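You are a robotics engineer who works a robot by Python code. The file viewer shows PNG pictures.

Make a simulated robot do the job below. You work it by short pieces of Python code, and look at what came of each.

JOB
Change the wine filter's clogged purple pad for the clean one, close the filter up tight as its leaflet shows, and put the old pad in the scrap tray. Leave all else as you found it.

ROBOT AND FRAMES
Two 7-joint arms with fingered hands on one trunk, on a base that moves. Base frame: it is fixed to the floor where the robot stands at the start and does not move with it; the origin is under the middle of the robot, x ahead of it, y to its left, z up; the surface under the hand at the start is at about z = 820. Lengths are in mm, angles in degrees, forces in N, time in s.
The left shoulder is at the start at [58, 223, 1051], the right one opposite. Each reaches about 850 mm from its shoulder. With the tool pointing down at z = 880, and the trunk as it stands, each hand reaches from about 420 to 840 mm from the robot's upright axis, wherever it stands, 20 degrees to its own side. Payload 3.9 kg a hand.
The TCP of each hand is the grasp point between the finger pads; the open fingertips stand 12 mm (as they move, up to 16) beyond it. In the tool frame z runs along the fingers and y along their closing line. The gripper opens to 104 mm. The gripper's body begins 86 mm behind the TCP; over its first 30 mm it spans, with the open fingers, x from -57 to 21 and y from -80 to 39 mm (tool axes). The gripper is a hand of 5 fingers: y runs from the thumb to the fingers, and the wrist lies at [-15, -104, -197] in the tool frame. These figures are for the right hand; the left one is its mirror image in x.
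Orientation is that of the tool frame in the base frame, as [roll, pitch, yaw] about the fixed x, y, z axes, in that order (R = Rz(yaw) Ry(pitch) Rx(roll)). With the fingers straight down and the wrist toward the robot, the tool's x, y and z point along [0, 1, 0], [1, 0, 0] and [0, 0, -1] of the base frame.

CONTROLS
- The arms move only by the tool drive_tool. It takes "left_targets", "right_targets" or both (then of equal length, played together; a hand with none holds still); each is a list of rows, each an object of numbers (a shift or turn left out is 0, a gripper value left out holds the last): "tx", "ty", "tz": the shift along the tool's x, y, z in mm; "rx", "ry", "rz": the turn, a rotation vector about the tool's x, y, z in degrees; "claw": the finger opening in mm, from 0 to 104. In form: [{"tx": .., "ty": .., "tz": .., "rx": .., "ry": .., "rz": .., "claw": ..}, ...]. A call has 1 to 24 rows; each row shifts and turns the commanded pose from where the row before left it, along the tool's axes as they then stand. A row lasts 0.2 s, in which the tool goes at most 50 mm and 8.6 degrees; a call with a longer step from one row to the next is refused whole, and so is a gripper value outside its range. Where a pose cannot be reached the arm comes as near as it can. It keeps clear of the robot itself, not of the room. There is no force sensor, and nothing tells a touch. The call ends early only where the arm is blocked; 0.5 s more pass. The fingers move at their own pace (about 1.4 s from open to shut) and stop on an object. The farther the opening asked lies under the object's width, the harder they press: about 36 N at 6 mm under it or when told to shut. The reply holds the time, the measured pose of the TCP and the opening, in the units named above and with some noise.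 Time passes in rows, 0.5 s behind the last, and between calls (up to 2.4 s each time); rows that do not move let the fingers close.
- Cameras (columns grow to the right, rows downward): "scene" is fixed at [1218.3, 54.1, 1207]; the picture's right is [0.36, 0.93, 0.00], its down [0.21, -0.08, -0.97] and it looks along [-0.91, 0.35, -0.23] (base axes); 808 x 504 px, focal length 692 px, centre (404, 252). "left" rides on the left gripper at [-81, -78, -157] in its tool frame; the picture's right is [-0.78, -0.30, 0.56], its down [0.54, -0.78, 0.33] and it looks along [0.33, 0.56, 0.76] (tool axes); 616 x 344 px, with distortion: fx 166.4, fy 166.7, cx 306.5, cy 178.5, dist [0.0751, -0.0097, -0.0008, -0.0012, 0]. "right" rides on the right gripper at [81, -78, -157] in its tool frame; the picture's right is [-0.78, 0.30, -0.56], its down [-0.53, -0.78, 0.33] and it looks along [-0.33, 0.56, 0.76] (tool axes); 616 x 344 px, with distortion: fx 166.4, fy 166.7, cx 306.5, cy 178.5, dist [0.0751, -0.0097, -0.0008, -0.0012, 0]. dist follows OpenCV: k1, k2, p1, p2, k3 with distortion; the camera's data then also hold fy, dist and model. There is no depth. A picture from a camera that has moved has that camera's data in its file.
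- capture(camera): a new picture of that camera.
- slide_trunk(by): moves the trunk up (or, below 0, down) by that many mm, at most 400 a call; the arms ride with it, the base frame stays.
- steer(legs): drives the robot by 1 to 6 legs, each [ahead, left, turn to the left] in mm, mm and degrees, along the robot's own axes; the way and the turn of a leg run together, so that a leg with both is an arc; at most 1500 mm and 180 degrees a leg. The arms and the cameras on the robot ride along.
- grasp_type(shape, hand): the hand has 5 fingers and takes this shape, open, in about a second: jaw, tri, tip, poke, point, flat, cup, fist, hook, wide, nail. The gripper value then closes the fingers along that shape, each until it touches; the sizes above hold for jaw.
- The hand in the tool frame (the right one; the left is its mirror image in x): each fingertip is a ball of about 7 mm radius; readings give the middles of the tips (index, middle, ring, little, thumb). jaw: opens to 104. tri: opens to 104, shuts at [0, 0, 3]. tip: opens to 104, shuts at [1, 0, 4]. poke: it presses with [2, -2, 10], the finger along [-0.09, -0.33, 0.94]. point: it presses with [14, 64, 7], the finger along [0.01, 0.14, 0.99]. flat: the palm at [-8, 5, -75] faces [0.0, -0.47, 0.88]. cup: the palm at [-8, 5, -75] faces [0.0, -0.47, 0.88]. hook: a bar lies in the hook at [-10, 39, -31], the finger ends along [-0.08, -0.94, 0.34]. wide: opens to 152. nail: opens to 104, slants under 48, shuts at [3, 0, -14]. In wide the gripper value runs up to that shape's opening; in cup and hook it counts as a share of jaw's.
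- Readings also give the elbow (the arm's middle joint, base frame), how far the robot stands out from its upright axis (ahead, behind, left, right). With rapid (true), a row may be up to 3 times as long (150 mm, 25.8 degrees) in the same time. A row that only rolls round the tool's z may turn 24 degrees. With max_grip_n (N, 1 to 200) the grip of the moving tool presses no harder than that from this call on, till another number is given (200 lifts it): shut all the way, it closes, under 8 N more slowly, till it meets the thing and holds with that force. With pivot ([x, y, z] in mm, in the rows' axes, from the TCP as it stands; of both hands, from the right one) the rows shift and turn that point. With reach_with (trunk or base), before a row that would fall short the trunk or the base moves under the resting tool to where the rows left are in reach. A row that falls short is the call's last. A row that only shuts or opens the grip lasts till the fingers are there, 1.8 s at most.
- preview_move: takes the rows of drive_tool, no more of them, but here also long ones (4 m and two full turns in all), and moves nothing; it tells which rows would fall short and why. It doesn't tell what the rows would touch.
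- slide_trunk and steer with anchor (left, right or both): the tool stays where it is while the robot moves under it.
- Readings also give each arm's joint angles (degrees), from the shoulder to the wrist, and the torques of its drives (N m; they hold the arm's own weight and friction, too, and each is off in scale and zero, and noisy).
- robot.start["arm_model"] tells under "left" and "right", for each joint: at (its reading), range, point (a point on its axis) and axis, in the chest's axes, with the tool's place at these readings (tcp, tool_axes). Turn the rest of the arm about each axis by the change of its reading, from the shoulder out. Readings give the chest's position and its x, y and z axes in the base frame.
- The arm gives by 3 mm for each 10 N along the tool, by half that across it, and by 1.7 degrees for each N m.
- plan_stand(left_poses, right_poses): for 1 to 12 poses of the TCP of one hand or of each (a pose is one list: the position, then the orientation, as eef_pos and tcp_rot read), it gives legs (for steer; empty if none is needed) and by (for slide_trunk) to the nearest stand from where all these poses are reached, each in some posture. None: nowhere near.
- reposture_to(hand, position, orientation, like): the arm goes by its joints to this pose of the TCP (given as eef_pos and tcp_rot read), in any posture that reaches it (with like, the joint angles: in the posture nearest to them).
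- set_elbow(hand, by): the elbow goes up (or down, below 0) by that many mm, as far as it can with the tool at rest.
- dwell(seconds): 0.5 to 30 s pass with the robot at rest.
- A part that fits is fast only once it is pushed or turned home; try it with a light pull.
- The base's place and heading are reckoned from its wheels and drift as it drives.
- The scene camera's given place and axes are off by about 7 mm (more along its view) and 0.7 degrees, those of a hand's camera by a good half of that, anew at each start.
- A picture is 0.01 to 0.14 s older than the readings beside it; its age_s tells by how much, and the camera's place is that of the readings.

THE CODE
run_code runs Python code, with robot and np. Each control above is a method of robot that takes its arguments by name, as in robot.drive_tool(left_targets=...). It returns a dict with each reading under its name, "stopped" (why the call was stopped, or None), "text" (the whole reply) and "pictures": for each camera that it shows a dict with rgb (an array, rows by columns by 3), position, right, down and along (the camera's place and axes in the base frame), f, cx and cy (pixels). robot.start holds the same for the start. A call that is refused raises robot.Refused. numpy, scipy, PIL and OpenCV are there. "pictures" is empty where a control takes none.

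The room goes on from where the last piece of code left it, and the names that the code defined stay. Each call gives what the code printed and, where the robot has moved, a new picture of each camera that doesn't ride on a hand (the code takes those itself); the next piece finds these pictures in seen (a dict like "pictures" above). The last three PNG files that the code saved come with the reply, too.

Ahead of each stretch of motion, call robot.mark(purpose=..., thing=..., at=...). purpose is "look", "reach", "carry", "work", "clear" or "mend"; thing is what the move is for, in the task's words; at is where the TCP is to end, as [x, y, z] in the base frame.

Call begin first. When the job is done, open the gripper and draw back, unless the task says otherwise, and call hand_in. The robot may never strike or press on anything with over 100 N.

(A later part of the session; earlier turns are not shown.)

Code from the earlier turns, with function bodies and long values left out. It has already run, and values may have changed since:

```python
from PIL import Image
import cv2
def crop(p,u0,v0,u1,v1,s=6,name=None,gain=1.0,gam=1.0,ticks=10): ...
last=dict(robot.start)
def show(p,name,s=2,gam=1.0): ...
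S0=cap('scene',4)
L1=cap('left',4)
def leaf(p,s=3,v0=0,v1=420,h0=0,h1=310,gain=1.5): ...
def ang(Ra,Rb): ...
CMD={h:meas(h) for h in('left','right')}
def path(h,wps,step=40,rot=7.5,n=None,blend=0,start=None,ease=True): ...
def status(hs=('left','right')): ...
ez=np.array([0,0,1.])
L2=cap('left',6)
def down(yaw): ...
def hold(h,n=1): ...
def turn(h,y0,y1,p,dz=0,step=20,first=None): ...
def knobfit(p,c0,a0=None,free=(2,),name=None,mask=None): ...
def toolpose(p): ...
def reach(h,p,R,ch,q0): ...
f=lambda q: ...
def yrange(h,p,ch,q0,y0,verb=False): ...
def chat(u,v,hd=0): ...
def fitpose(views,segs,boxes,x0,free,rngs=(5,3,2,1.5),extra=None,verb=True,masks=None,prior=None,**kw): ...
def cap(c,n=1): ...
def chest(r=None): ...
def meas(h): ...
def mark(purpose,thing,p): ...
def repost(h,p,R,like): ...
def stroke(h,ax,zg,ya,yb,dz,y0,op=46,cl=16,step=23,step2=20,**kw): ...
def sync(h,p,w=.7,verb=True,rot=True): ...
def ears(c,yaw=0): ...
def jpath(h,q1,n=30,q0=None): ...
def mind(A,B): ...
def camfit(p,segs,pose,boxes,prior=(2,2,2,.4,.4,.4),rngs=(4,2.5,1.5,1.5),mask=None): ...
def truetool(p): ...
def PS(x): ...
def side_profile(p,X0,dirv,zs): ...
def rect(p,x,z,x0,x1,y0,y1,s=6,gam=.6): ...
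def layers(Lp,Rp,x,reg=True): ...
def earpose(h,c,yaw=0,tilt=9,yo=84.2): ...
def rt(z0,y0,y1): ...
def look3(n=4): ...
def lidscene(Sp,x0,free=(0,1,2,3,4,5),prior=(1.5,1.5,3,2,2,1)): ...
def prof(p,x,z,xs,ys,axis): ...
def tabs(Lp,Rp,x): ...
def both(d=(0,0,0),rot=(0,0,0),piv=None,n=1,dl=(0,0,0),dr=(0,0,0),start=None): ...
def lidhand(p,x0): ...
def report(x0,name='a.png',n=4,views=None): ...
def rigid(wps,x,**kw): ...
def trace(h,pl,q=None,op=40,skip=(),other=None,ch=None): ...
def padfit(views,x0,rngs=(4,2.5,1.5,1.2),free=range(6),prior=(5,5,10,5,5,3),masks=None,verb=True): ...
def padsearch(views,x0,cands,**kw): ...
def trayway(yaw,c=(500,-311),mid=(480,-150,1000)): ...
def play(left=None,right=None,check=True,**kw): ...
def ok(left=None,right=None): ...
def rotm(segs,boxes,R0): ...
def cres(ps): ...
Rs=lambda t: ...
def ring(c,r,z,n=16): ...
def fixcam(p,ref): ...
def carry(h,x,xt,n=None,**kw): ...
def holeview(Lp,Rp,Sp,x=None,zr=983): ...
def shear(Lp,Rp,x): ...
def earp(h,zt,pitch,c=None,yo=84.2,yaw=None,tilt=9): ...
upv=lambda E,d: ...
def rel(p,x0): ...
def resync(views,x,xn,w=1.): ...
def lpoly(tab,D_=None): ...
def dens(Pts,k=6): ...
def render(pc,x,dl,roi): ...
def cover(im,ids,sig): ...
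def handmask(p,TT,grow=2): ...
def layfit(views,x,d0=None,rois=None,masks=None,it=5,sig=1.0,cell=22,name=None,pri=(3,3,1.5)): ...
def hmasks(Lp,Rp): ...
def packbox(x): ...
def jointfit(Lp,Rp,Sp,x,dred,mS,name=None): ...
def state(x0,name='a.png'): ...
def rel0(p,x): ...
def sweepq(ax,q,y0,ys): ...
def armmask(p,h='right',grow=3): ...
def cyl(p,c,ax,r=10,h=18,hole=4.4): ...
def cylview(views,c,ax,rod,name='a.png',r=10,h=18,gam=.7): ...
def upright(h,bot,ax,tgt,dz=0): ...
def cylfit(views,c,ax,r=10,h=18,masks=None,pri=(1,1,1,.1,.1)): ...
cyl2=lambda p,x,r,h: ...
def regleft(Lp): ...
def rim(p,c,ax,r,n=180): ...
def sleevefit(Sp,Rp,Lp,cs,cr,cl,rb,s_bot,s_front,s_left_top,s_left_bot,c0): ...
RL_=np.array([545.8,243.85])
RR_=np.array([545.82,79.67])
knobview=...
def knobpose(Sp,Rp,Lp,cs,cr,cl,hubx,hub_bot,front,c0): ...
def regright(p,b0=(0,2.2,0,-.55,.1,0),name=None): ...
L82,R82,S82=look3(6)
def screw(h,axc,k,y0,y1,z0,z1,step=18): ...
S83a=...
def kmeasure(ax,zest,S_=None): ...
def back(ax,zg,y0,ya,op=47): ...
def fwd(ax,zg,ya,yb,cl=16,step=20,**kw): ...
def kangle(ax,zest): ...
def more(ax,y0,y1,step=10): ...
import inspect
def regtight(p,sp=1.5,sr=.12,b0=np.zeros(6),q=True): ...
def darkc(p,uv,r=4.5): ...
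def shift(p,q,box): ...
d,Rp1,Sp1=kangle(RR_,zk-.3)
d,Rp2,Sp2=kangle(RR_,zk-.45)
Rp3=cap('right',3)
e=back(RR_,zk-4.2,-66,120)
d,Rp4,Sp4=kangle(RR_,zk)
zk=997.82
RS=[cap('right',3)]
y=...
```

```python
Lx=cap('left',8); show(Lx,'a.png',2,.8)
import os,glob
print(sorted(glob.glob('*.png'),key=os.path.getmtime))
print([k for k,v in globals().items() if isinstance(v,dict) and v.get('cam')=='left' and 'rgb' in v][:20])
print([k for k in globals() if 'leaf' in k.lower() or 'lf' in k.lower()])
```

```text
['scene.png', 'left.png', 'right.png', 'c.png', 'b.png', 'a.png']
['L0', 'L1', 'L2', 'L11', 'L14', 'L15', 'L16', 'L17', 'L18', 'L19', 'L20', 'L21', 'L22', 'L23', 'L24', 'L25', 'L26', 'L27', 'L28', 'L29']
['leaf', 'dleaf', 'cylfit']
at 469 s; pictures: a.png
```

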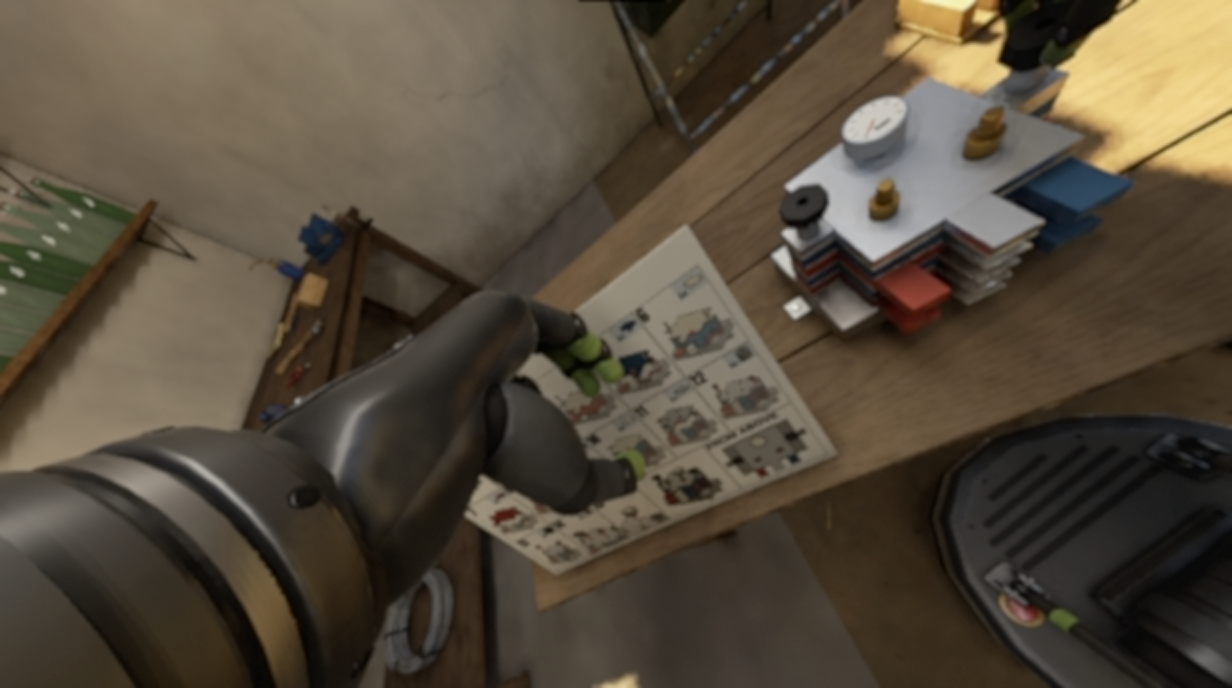

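```python
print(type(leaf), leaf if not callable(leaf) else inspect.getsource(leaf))
Image.fromarray(np.vstack([cv2.resize(x['rgb'],None,fx=2,fy=2,interpolation=cv2.INTER_CUBIC) for x in (L1,L2)])).save('a.png')
```

```text
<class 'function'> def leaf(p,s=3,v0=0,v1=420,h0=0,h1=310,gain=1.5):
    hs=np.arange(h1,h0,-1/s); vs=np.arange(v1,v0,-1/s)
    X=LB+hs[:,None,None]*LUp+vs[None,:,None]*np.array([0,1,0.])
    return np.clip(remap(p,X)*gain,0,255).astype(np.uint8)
at 469 s; pictures: a.png
```

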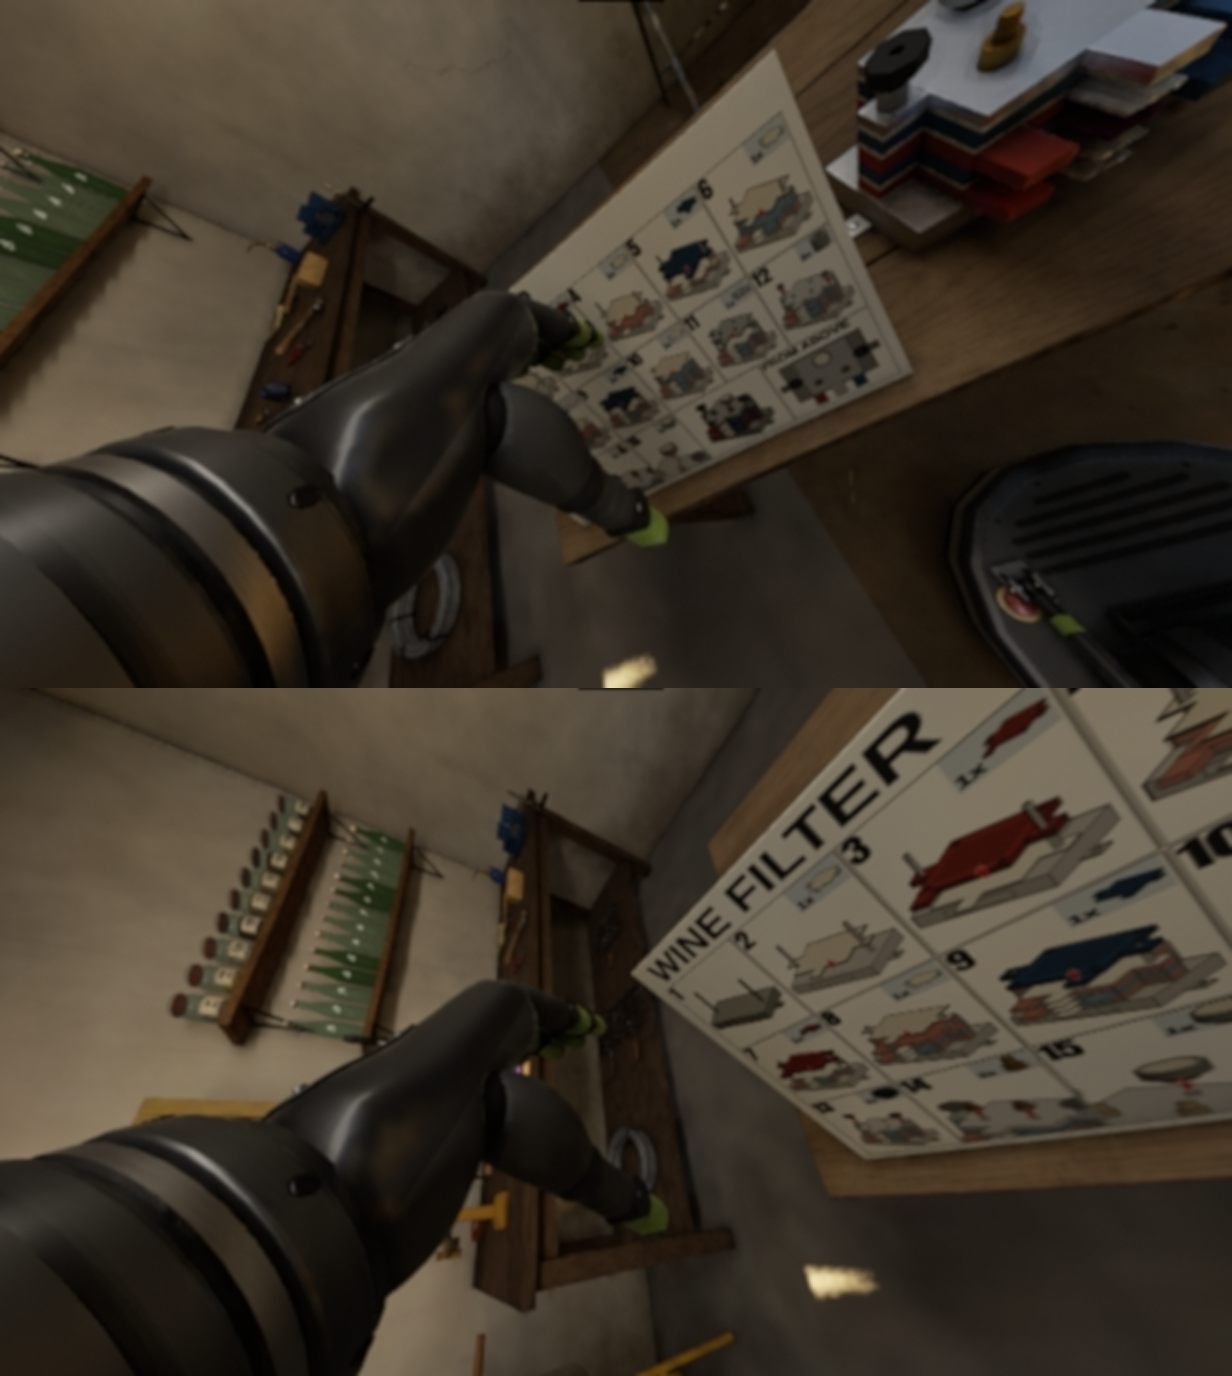

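```python
RS=[RS[-1]]
for y1 in (-43,-66):
    r_=more(RR_,y,y1,step=12); y=y1; RS.append(cap('right',3)); print(y,r_)
    if r_[1]>.8 or r_[0][2]>2: break
print(kmeasure(RR_,997.3)[:3])
Image.fromarray(np.hstack([crop(x,280,185,324,229,10,None,gam=.6) for x in RS])).save('a.png')
```

```text
-43 (array([-0.1, -0.1,  0.7]), 0.2, 21.6, [[7.2, 19.1], [-10.0, 18.3], [-2.7, -22.3]])
-66 (array([-0.5, -0.3,  1.4]), 0.24, 19.8, [[11.5, 17.5], [-6.9, 20.2], [-11.9, -19.8]])
(np.float64(996.96), np.float64(35.0), 23)
at 471 s; pictures: scene, a.png
```

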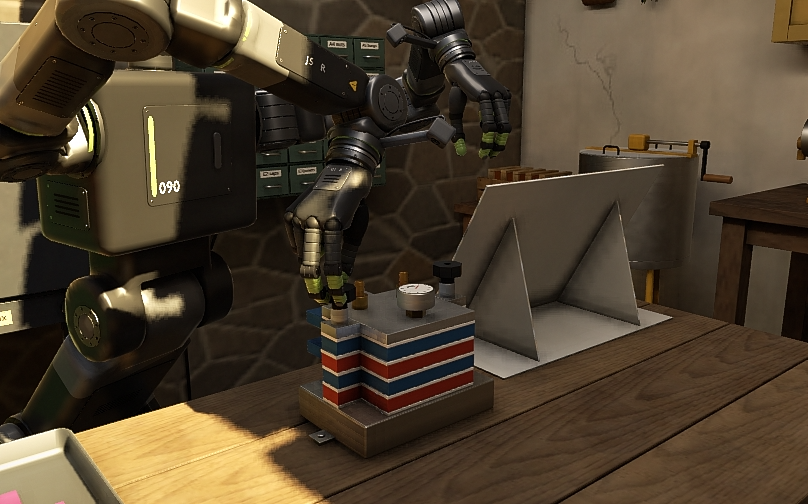

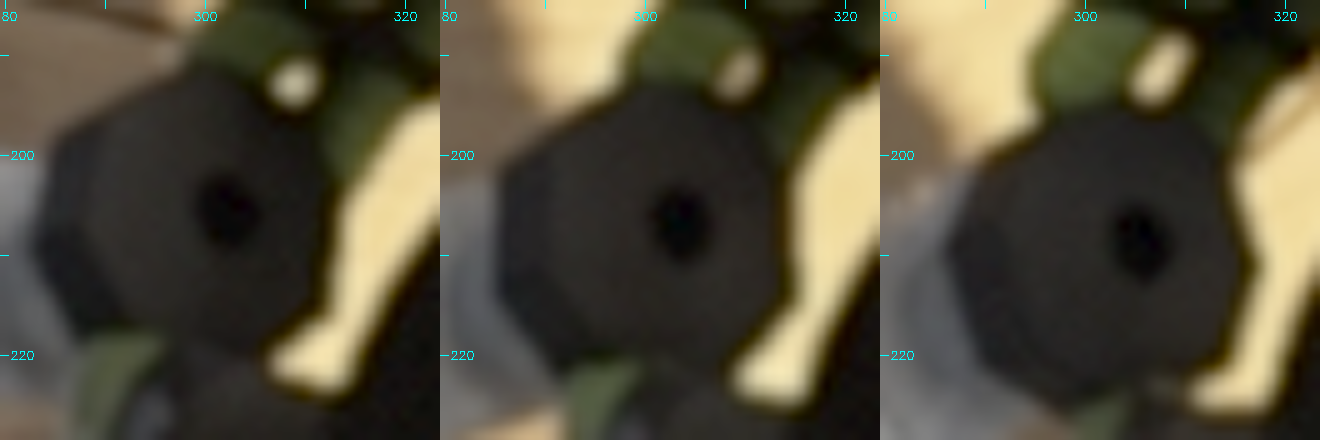

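```python
zk=997.3
g=np.r_[RR_,zk-4.2]; mark('work','right knob',g)
play(right=hold('right'),rc=[47],quiet=True)
bk=turn('right',-66,100,g,step=23); play(right=bk,quiet=True); status(('right',))
d,Rp5,Sp5=kangle(RR_,zk); print(d)
print('left knob',kmeasure(RL_,997.35,Sp5)[:3])
print('orig', [(n,kmeasure(RR_,997.35,globals()[n])[:3],kmeasure(RL_,997.35,globals()[n])[:3]) for n in ('S0','S1','S2') if n in globals()])
Image.fromarray(np.hstack([crop(Rp5,282,183,332,233,10,None,gam=.6),crop(Sp4,315,266,365,316,10,None,gam=.6),crop(Sp5,315,266,365,316,10,None,gam=.6)])).save('a.png')
```

```text
right at [544.66  78.02 992.7 ] err [-1.16 -1.65 -0.4 ] rot err [-0.12  0.08  0.7 ] grip 47.5 q [ 105.   48. -100.  107.  116.  -54.  -31.] tq [10.64, -1.46, 9.67, -1.26, 0.44, 0.37, 0.03]
{'z': np.float64(997.35), 'aS': np.float64(3.6), 'scS': 38, 'aR': np.float64(43.9), 'scR': 17}
left knob (np.float64(997.36), np.float64(15.9), 37)
orig [('S0', (np.float64(997.32), np.float64(3.8), 36), (np.float64(997.32), np.float64(41.8), 36)), ('S1', (np.float64(997.25), np.float64(3.9), 35), (np.float64(997.31), np.float64(41.5), 37)), ('S2', (np.float64(997.22), np.float64(3.7), 36), (np.float64(997.3), np.float64(41.4), 36))]
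at 475 s; pictures: scene, a.png
```

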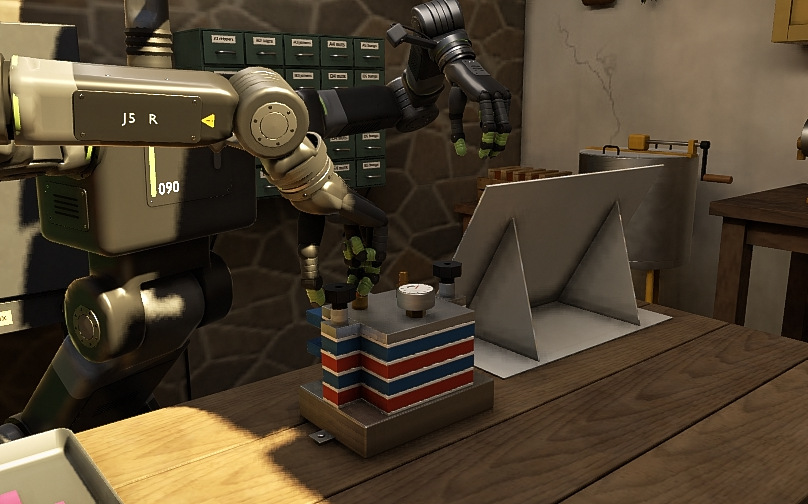

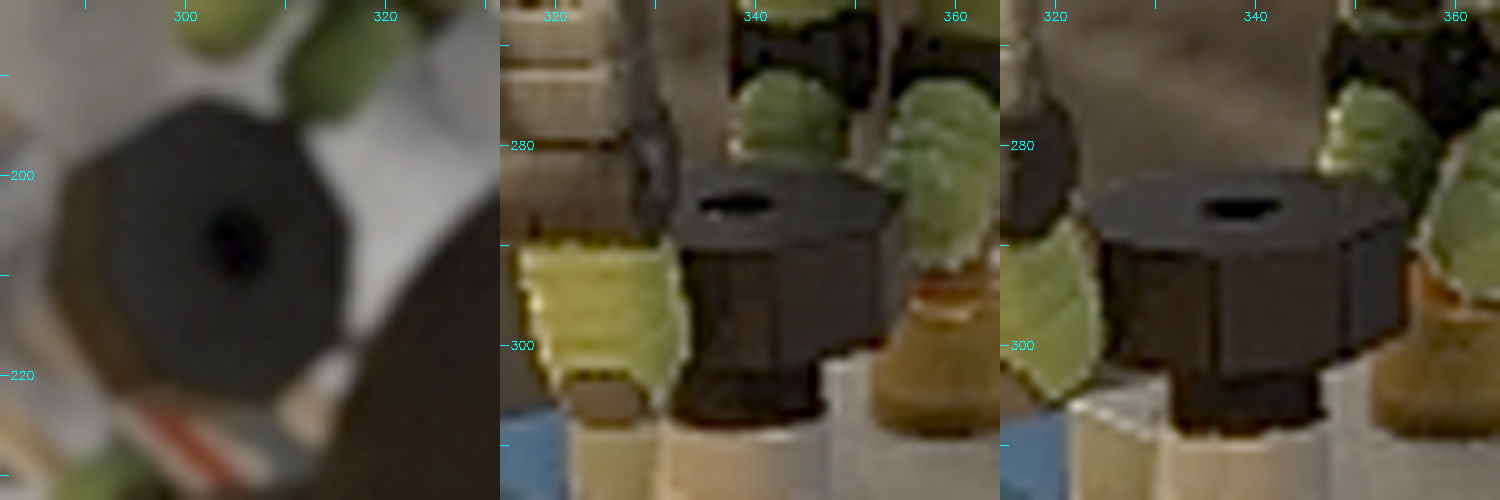

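```python
mark('work','right knob',g)
play(right=hold('right'),rc=[16],quiet=True,max_grip_n=200); RS=[cap('right',3)]; print(np.array(last['right_fingertips'])[[0,1,4],:2].tolist(),kmeasure(RR_,997.3)[:3]); y=100
for y1 in (78,):
    r_=more(RR_,y,y1,step=11); y=y1; RS.append(cap('right',3)); z,a,sc,S_=kmeasure(RR_,997.3); print(y,r_,z,a,sc)
Image.fromarray(np.hstack([crop(x,280,185,324,229,10,None,gam=.6) for x in RS]+[crop(S_,315,270,359,314,10,None,gam=.6)])).save('a.png')
```

```text
[[12.0, 21.0], [-15.1, 17.5], [-0.2, -21.2]] (np.float64(997.35), np.float64(2.5), 36)
78 (array([0.1, 0.2, 0.9]), 0.17, 20.6, [[10.7, 17.9], [-9.3, 21.3], [-7.5, -21.7]]) 997.44 2.4 33
at 478 s; pictures: scene, a.png
```

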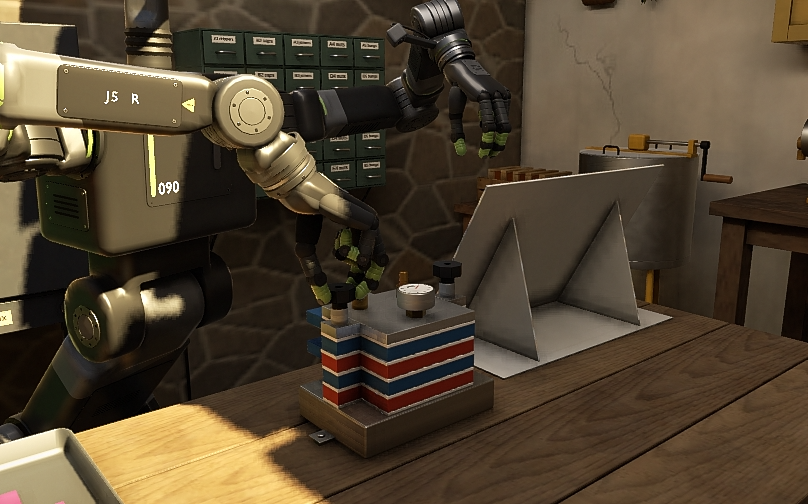

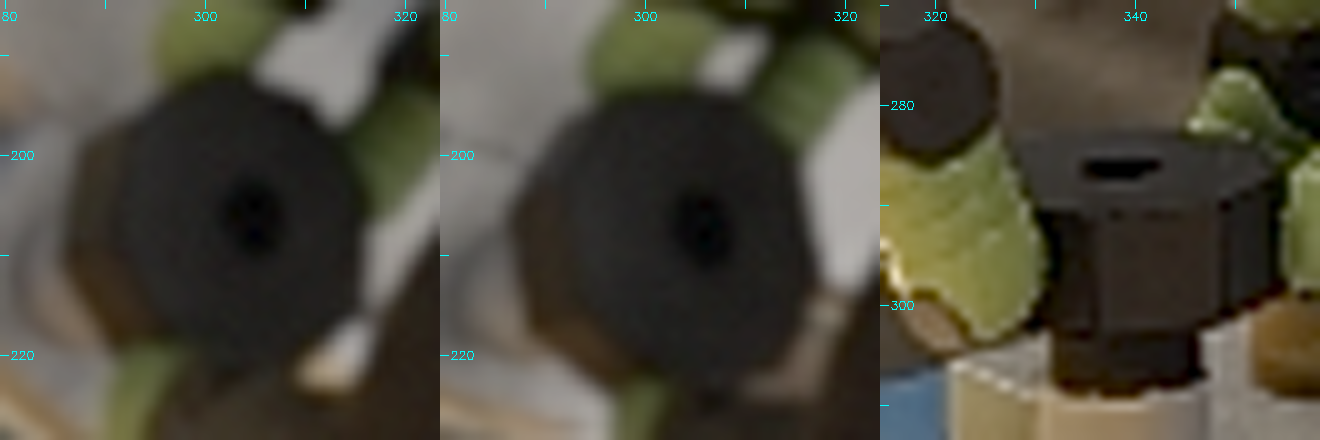

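```python
r_=more(RR_,y,60,step=10); y=60; RS.append(cap('right',3)); z,a,sc,S_=kmeasure(RR_,997.3); print(y,r_,z,a,sc)
Image.fromarray(np.hstack([crop(x,280,185,324,229,10,None,gam=.6) for x in RS]+[crop(S_,315,270,359,314,10,None,gam=.6)])).save('a.png')
```

```text
60 (array([ 0.1, -0.2,  1.9]), 0.27, 21.3, [[9.9, 17.6], [-8.3, 21.9], [-2.0, -22.6]]) 997.52 44.4 31
at 479 s; pictures: scene, a.png
```

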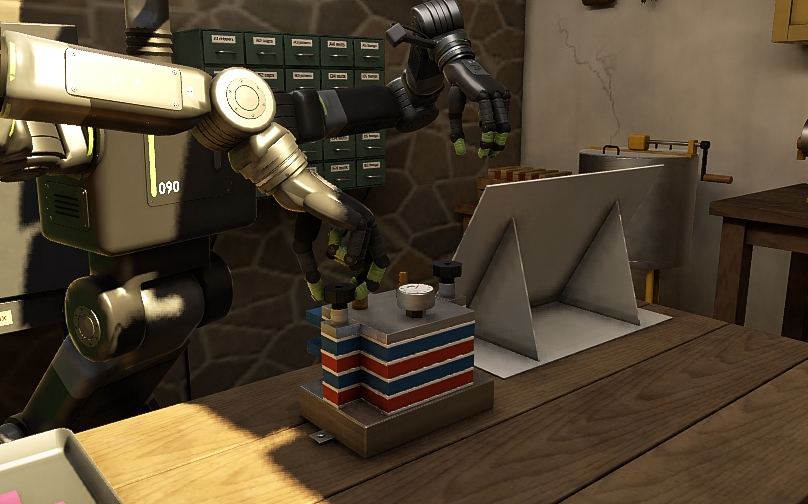

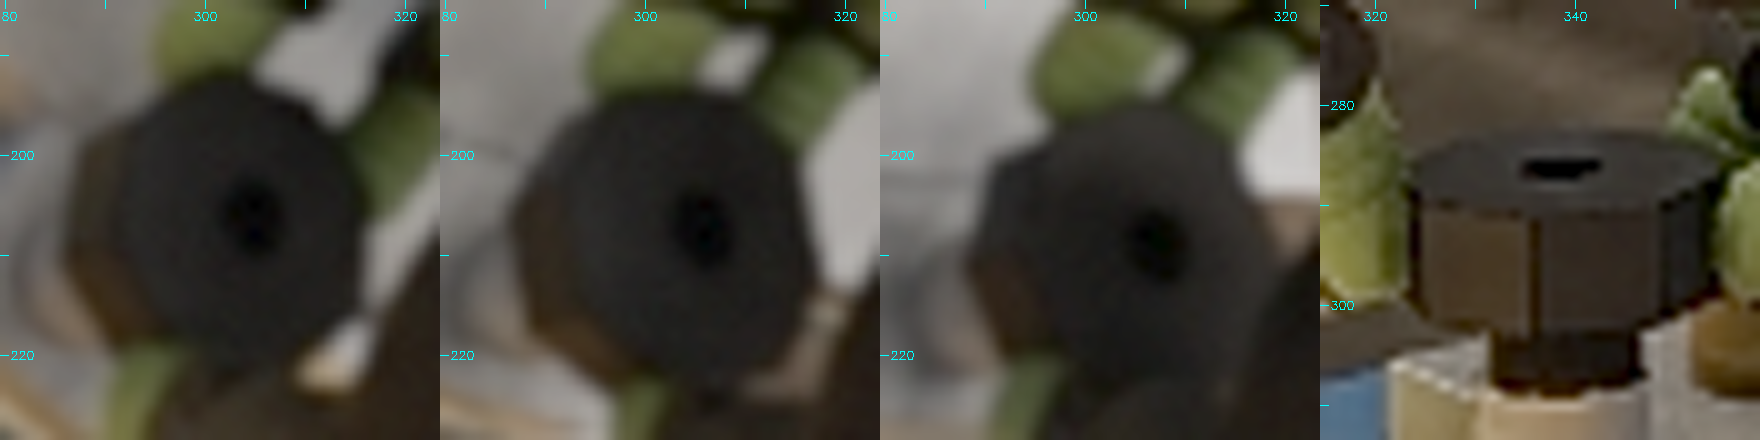

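```python
p0=CMD['right'][0]; gL=np.r_[RL_,993.3]
ps=path('right',[(np.r_[RR_,1032],down(62)),(np.r_[RL_,1032],down(90)),(np.r_[RL_,1016],down(90))],step=32,blend=14)
c_,qq=trace('right',ps,op=52); print(c_,len(ps),ok(right=ps))
c2,_=trace('right',turn('right',90,10,gL,step=10),q=qq[-1],op=50); print(c2)
assert c_['ikerr']<2 and min(c_['gauge'],c_['nipL'],c_['nipR'],c_['leaf'])>=3
mark('clear','right knob',np.r_[RR_,1025])
play(right=hold('right'),rc=[52],quiet=True)
mark('reach','left knob',gL)
play(right=ps,quiet=True); status(('right',))
Rx=cap('right',3); print(toolpose(Rx)[0]); Sx=cap('scene',4)
knobview([Rx,Sx],np.r_[RL_,997.35],ez,np.r_[RL_,985],16,'a.png',w=34)
print('right knob',kmeasure(RR_,997.3,Sx)[:3])
```

```text
{'rodR': 26, 'rodL': 32, 'stack': 42, 'rack': 267, 'tray': 270, 'parts': 164, 'gauge': 23, 'nipL': 27, 'nipR': 29, 'slvR': 20, 'slvL': 28, 'knobL': 13, 'leaf': 32, 'ikerr': 0} 8 True
{'rodR': 104, 'rodL': 18, 'stack': 26, 'rack': 344, 'tray': 284, 'parts': 260, 'gauge': 23, 'nipL': 8, 'nipR': 60, 'slvR': 98, 'slvL': 10, 'knobL': -3, 'leaf': 43, 'ikerr': 0}
right at [ 544.49  241.86 1015.3 ] err [-1.31 -1.99 -0.7 ] rot err [-0.   0.1  0.2] grip 52.5 q [106.  21. -96.  90. 105. -51.  -5.] tq [13.02, 0.14, 9.37, -1.66, 0.0, 0.54, 0.1]
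[ 545.52  244.31 1014.37]
right knob (np.float64(997.33), np.float64(3.9), 39)
at 483 s; pictures: scene, a.png
```

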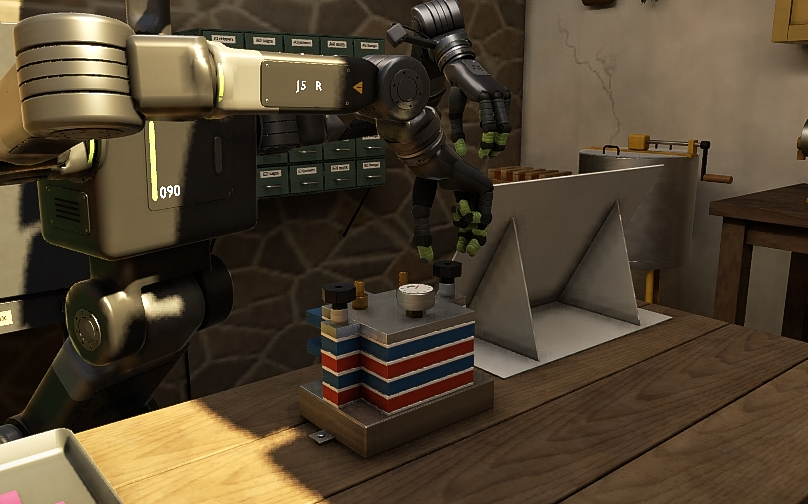

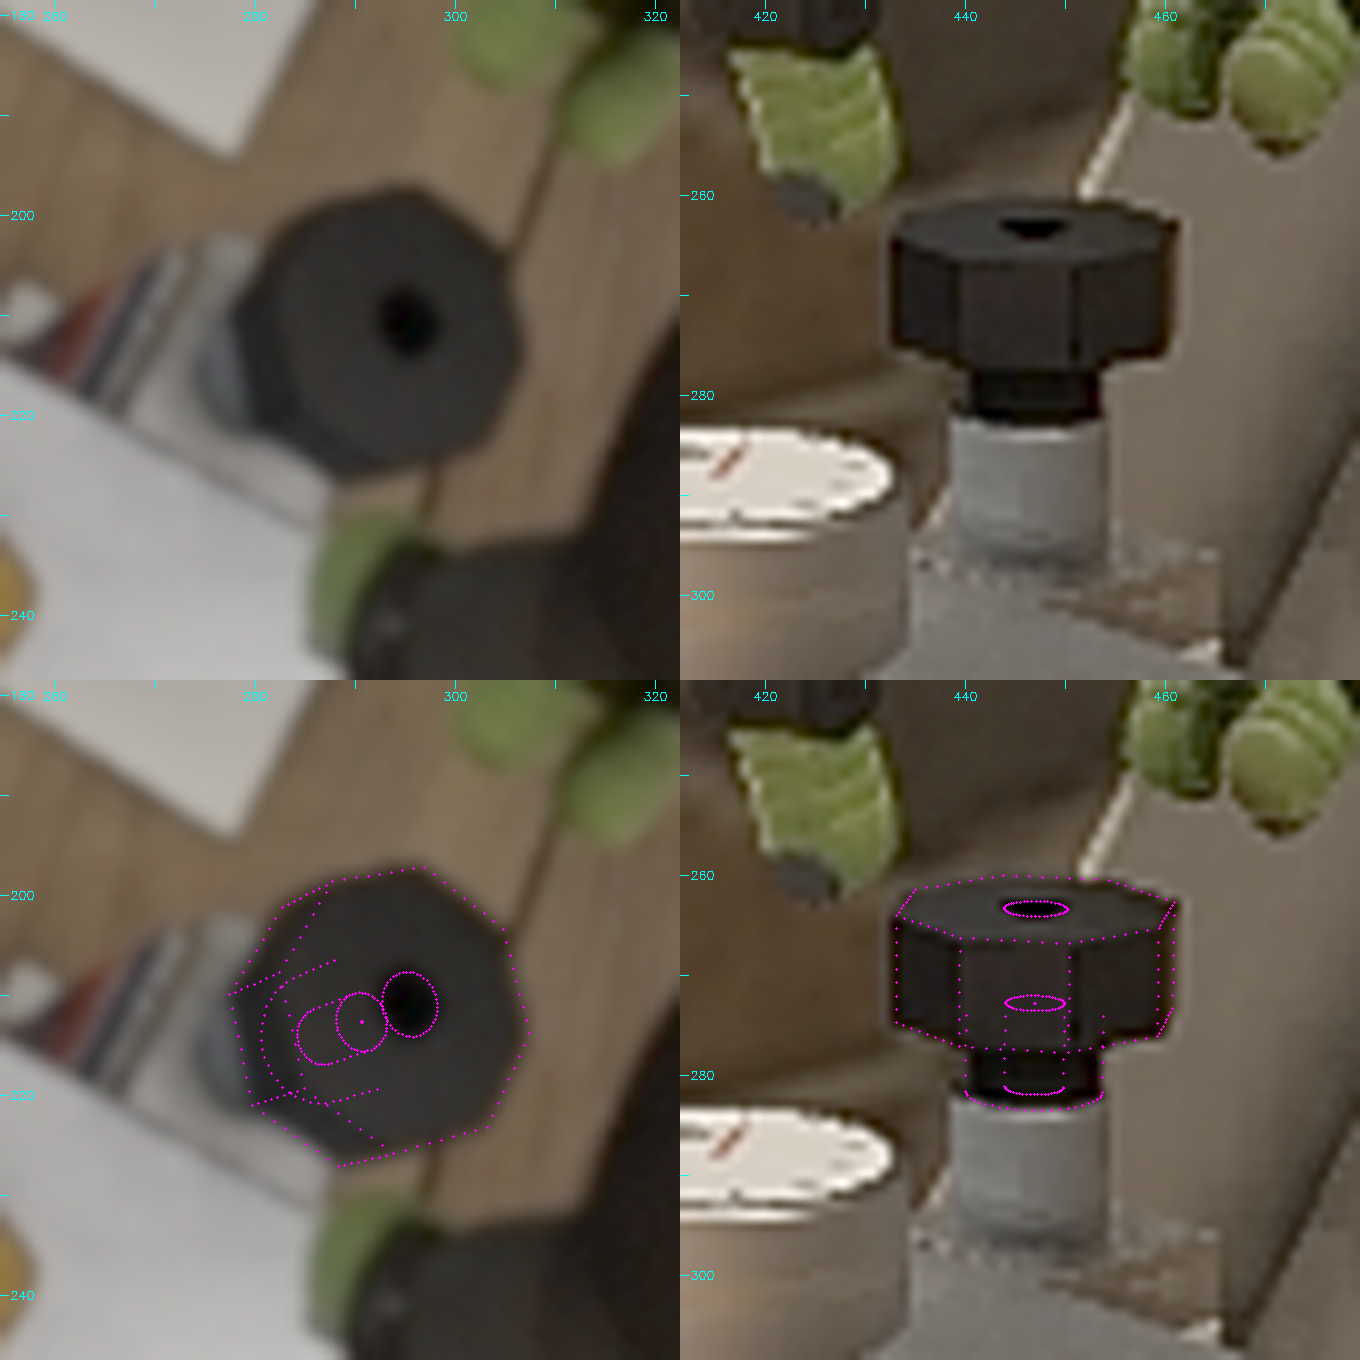

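```python
ps=path('right',[(gL,down(90))],step=12)
play(right=ps,quiet=True)
mark('work','left knob',gL)
tw=turn('right',90,45,gL,dz=-.1,step=12)
play(right=hold('right')+tw,rc=[16],quiet=True,max_grip_n=200); y=45
print(ang(CMD['right'][1],meas('right')[1]).round(1),last['right_joint torques'][6],last['right_grip_width'],np.array(last['right_fingertips'])[[0,1,4],:2].tolist())
z,a,sc,S_=kmeasure(RL_,997.3); print(z,a,sc); Rx=cap('right',3)
Image.fromarray(np.hstack([crop(Rx,280,185,324,229,10,None,gam=.6),crop(S_,425,248,469,292,10,None,gam=.6)])).save('a.png')
```

```text
[-0.1  0.1  0.7] 0.07 22.7 [[10.8, 18.1], [-17.0, 18.6], [-2.6, -20.1]]
997.38 25.4 30
at 486 s; pictures: scene, a.png
```

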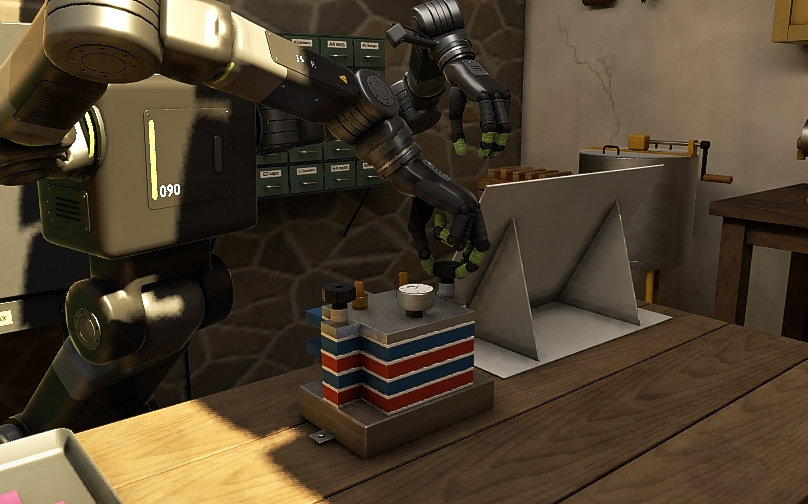

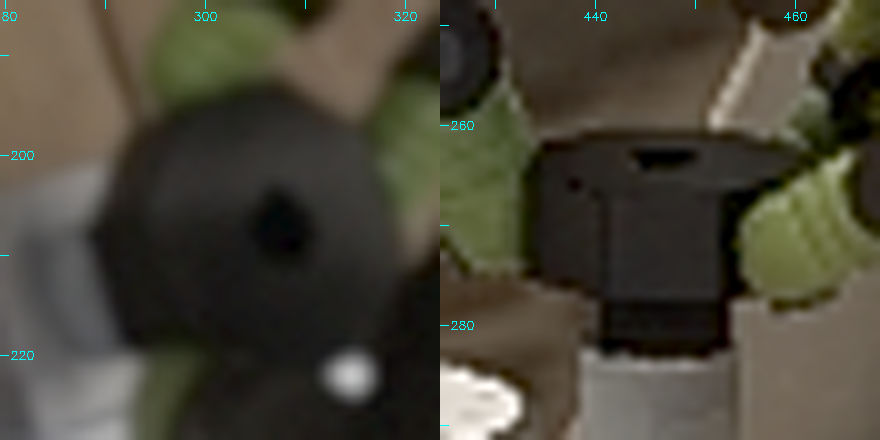

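```python
RS=[Rx]; SS=[S_]
for y1 in (20,0):
    r_=more(RL_,y,y1,step=12); y=y1; RS.append(cap('right',3)); z,a,sc,S_=kmeasure(RL_,997.3); SS.append(S_); print(y,r_,z,a,sc)
    if r_[0][2]>1.8: break
Image.fromarray(np.vstack([np.hstack([crop(x,282,185,326,229,10,None,gam=.6) for x in RS]),np.hstack([crop(x,425,248,469,292,10,None,gam=.6) for x in SS])])).save('a.png')
```

```text
20 (array([ 0.6, -0.1,  1.8]), 0.13, 21.2, [[12.4, 15.0], [-12.8, 22.7], [-12.3, -19.1]]) 997.28 19.3 28
0 (array([ 0.2, -0.1,  1.5]), 0.42, 20.6, [[9.6, 17.1], [-6.0, 21.3], [-12.6, -18.8]]) 997.25 25.4 23
at 489 s; pictures: scene, a.png
```

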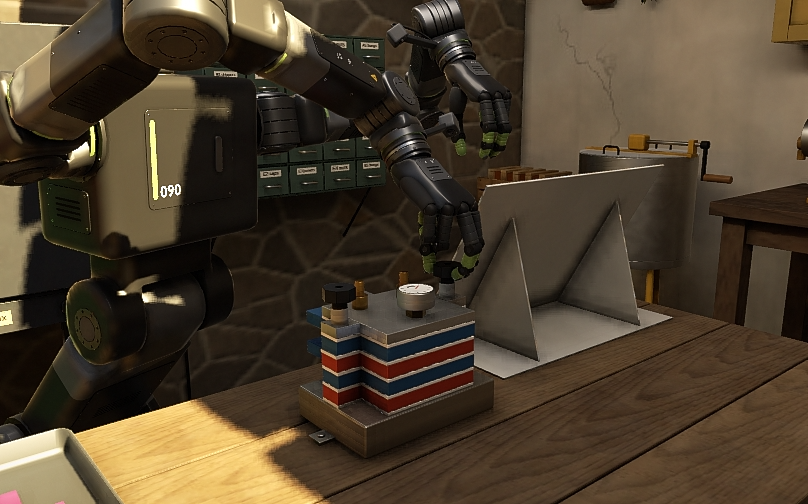

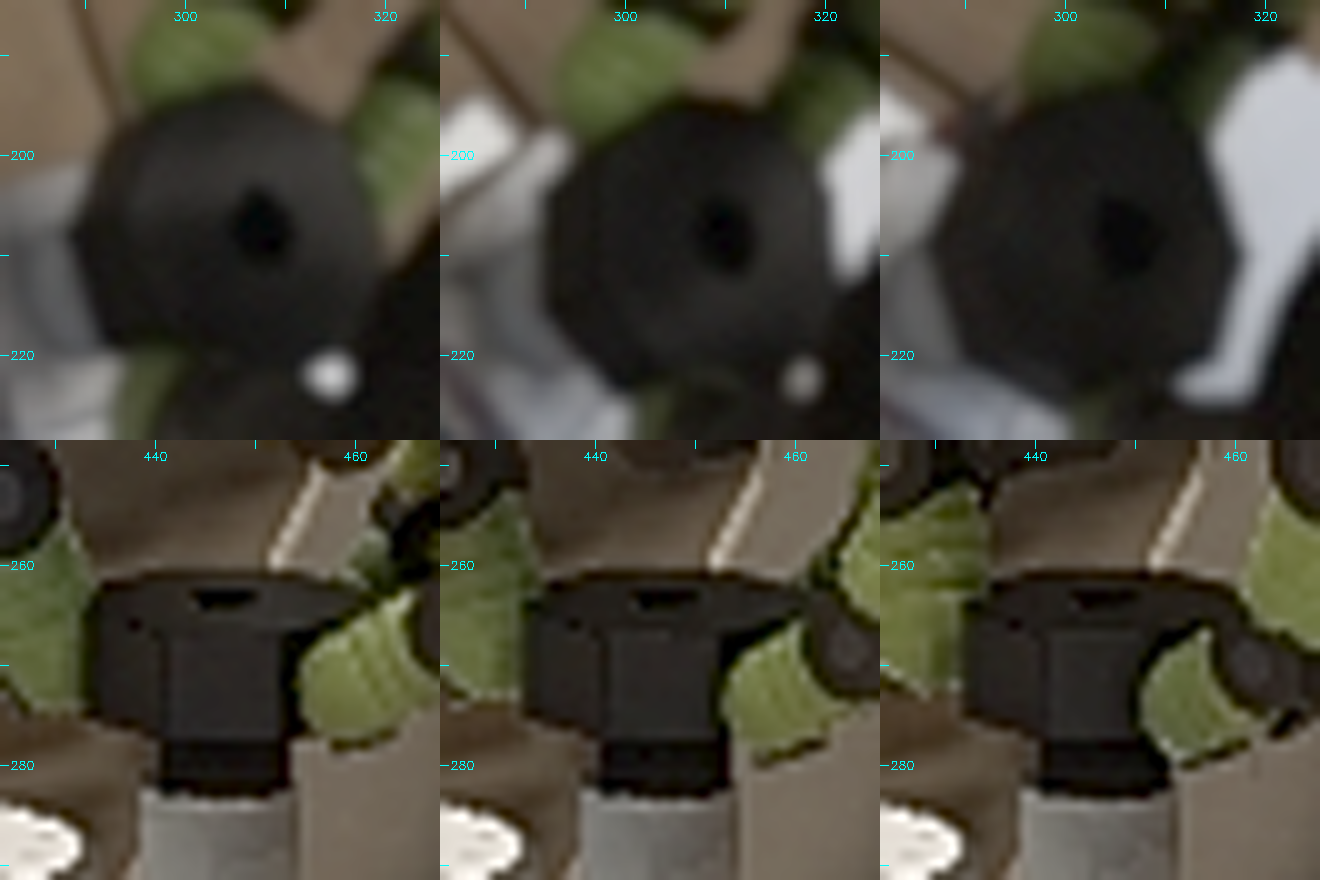

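```python
def kfit(S_,ax,z):
    x,a,sc=knobfit(S_,np.r_[ax,z-.7],free=(2,)); return round(x[2],2),a,sc
for n,z in (('S81',1006),('S82',1002.6),('S83a',1002.4),('S83',1002),('S84',997.4)):
    print(n,globals()[n].get('t'),kfit(globals()[n],RL_,z))
Image.fromarray(np.hstack([crop(x,425,243,469,292,9,None,gam=.5) for x in (S0,S82,S83a,SS[0])])).save('a.png')
```

```text
S81 333.3 (np.float64(1008.78), np.float64(27.7), 26)
S82 334.5 (np.float64(1005.29), np.float64(27.9), 27)
S83a 335.2 (np.float64(1002.46), np.float64(34.2), 34)
S83 338.3 (np.float64(1001.64), np.float64(22.7), 28)
S84 389.1 (np.float64(997.82), np.float64(5.9), 33)
at 489 s; pictures: a.png
```

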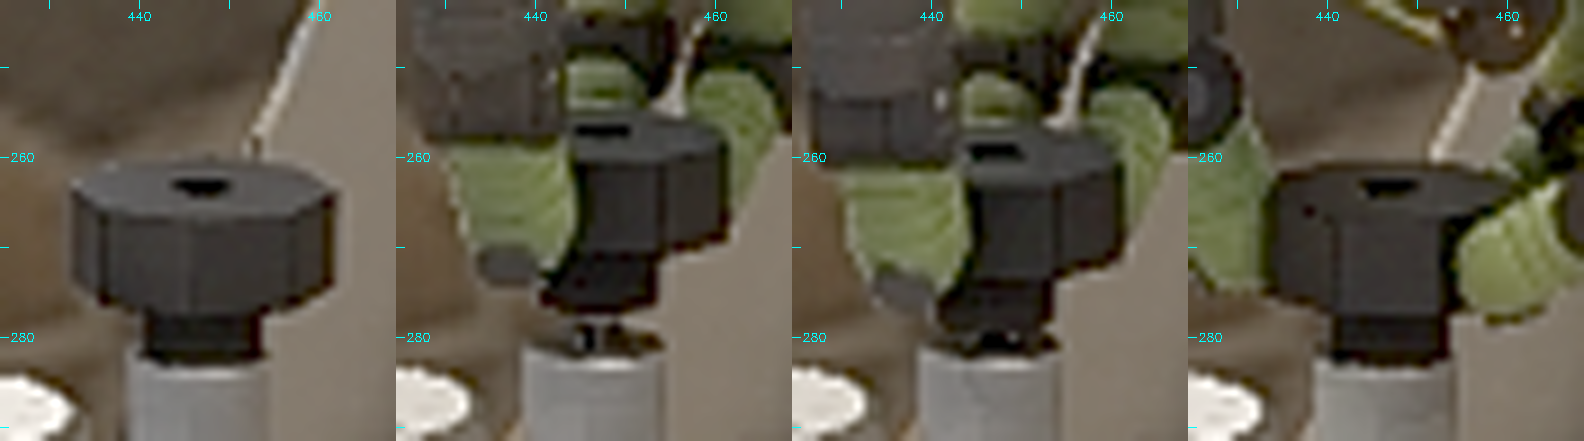

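```python
tgt=np.array([450,20,1085.])
ps=path('right',[(np.r_[RL_,1045],down(0)),(tgt,down(0))],step=38,blend=22)
c_,qq=trace('right',ps,op=60); print(c_,len(ps),ok(right=ps))
assert c_['ikerr']<2 and min(c_['gauge'],c_['nipL'],c_['nipR'],c_['leaf'])>=3
mark('clear','left knob',tgt)
play(right=hold('right')+ps,rc=[58],quiet=True); status()
Le,Re,Se=look3(6)
print('right',kfit(Se,RR_,997.3),'left',kfit(Se,RL_,997.3),'orig',kfit(S0,RR_,997.3),kfit(S0,RL_,997.3))
Image.fromarray(np.hstack([crop(x,290,245,505,465,4,None,gam=.7) for x in (S0,Se)])).save('a.png')
show(Re,'b.png',2,.8); crop(Le,370,0,600,190,5,'c.png',gam=.7);
```

```text
{'rodR': 79, 'rodL': 32, 'stack': 44, 'rack': 326, 'tray': 294, 'parts': 232, 'gauge': 50, 'nipL': 38, 'nipR': 68, 'slvR': 77, 'slvL': 27, 'knobL': 13, 'leaf': 74, 'ikerr': 0} 9 True
left at [ 399.75  431.6  1120.1 ] err [-0.25  1.6   0.1 ] rot err [-0.2 -0.1  0. ] grip 42.9 q [102.  74. -66. 122.  91. -84.  31.] tq [9.83, -2.55, 6.97, -2.08, -0.17, 0.42, 0.04]
right at [ 450.94   17.27 1084.1 ] err [ 0.94 -2.73 -0.9 ] rot err [-0.   0.2  0.4] grip 58.5 q [ 140.   37. -103.  140.   93.  -90.  115.] tq [7.07, -1.94, 5.36, -4.32, -0.82, -0.26, 0.07]
right (np.float64(997.33), np.float64(3.9), 39) left (np.float64(997.24), np.float64(25.2), 37) orig (np.float64(997.36), np.float64(3.8), 36) (np.float64(997.31), np.float64(41.8), 35)
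at 493 s; pictures: scene, a.png, b.png, c.png
```

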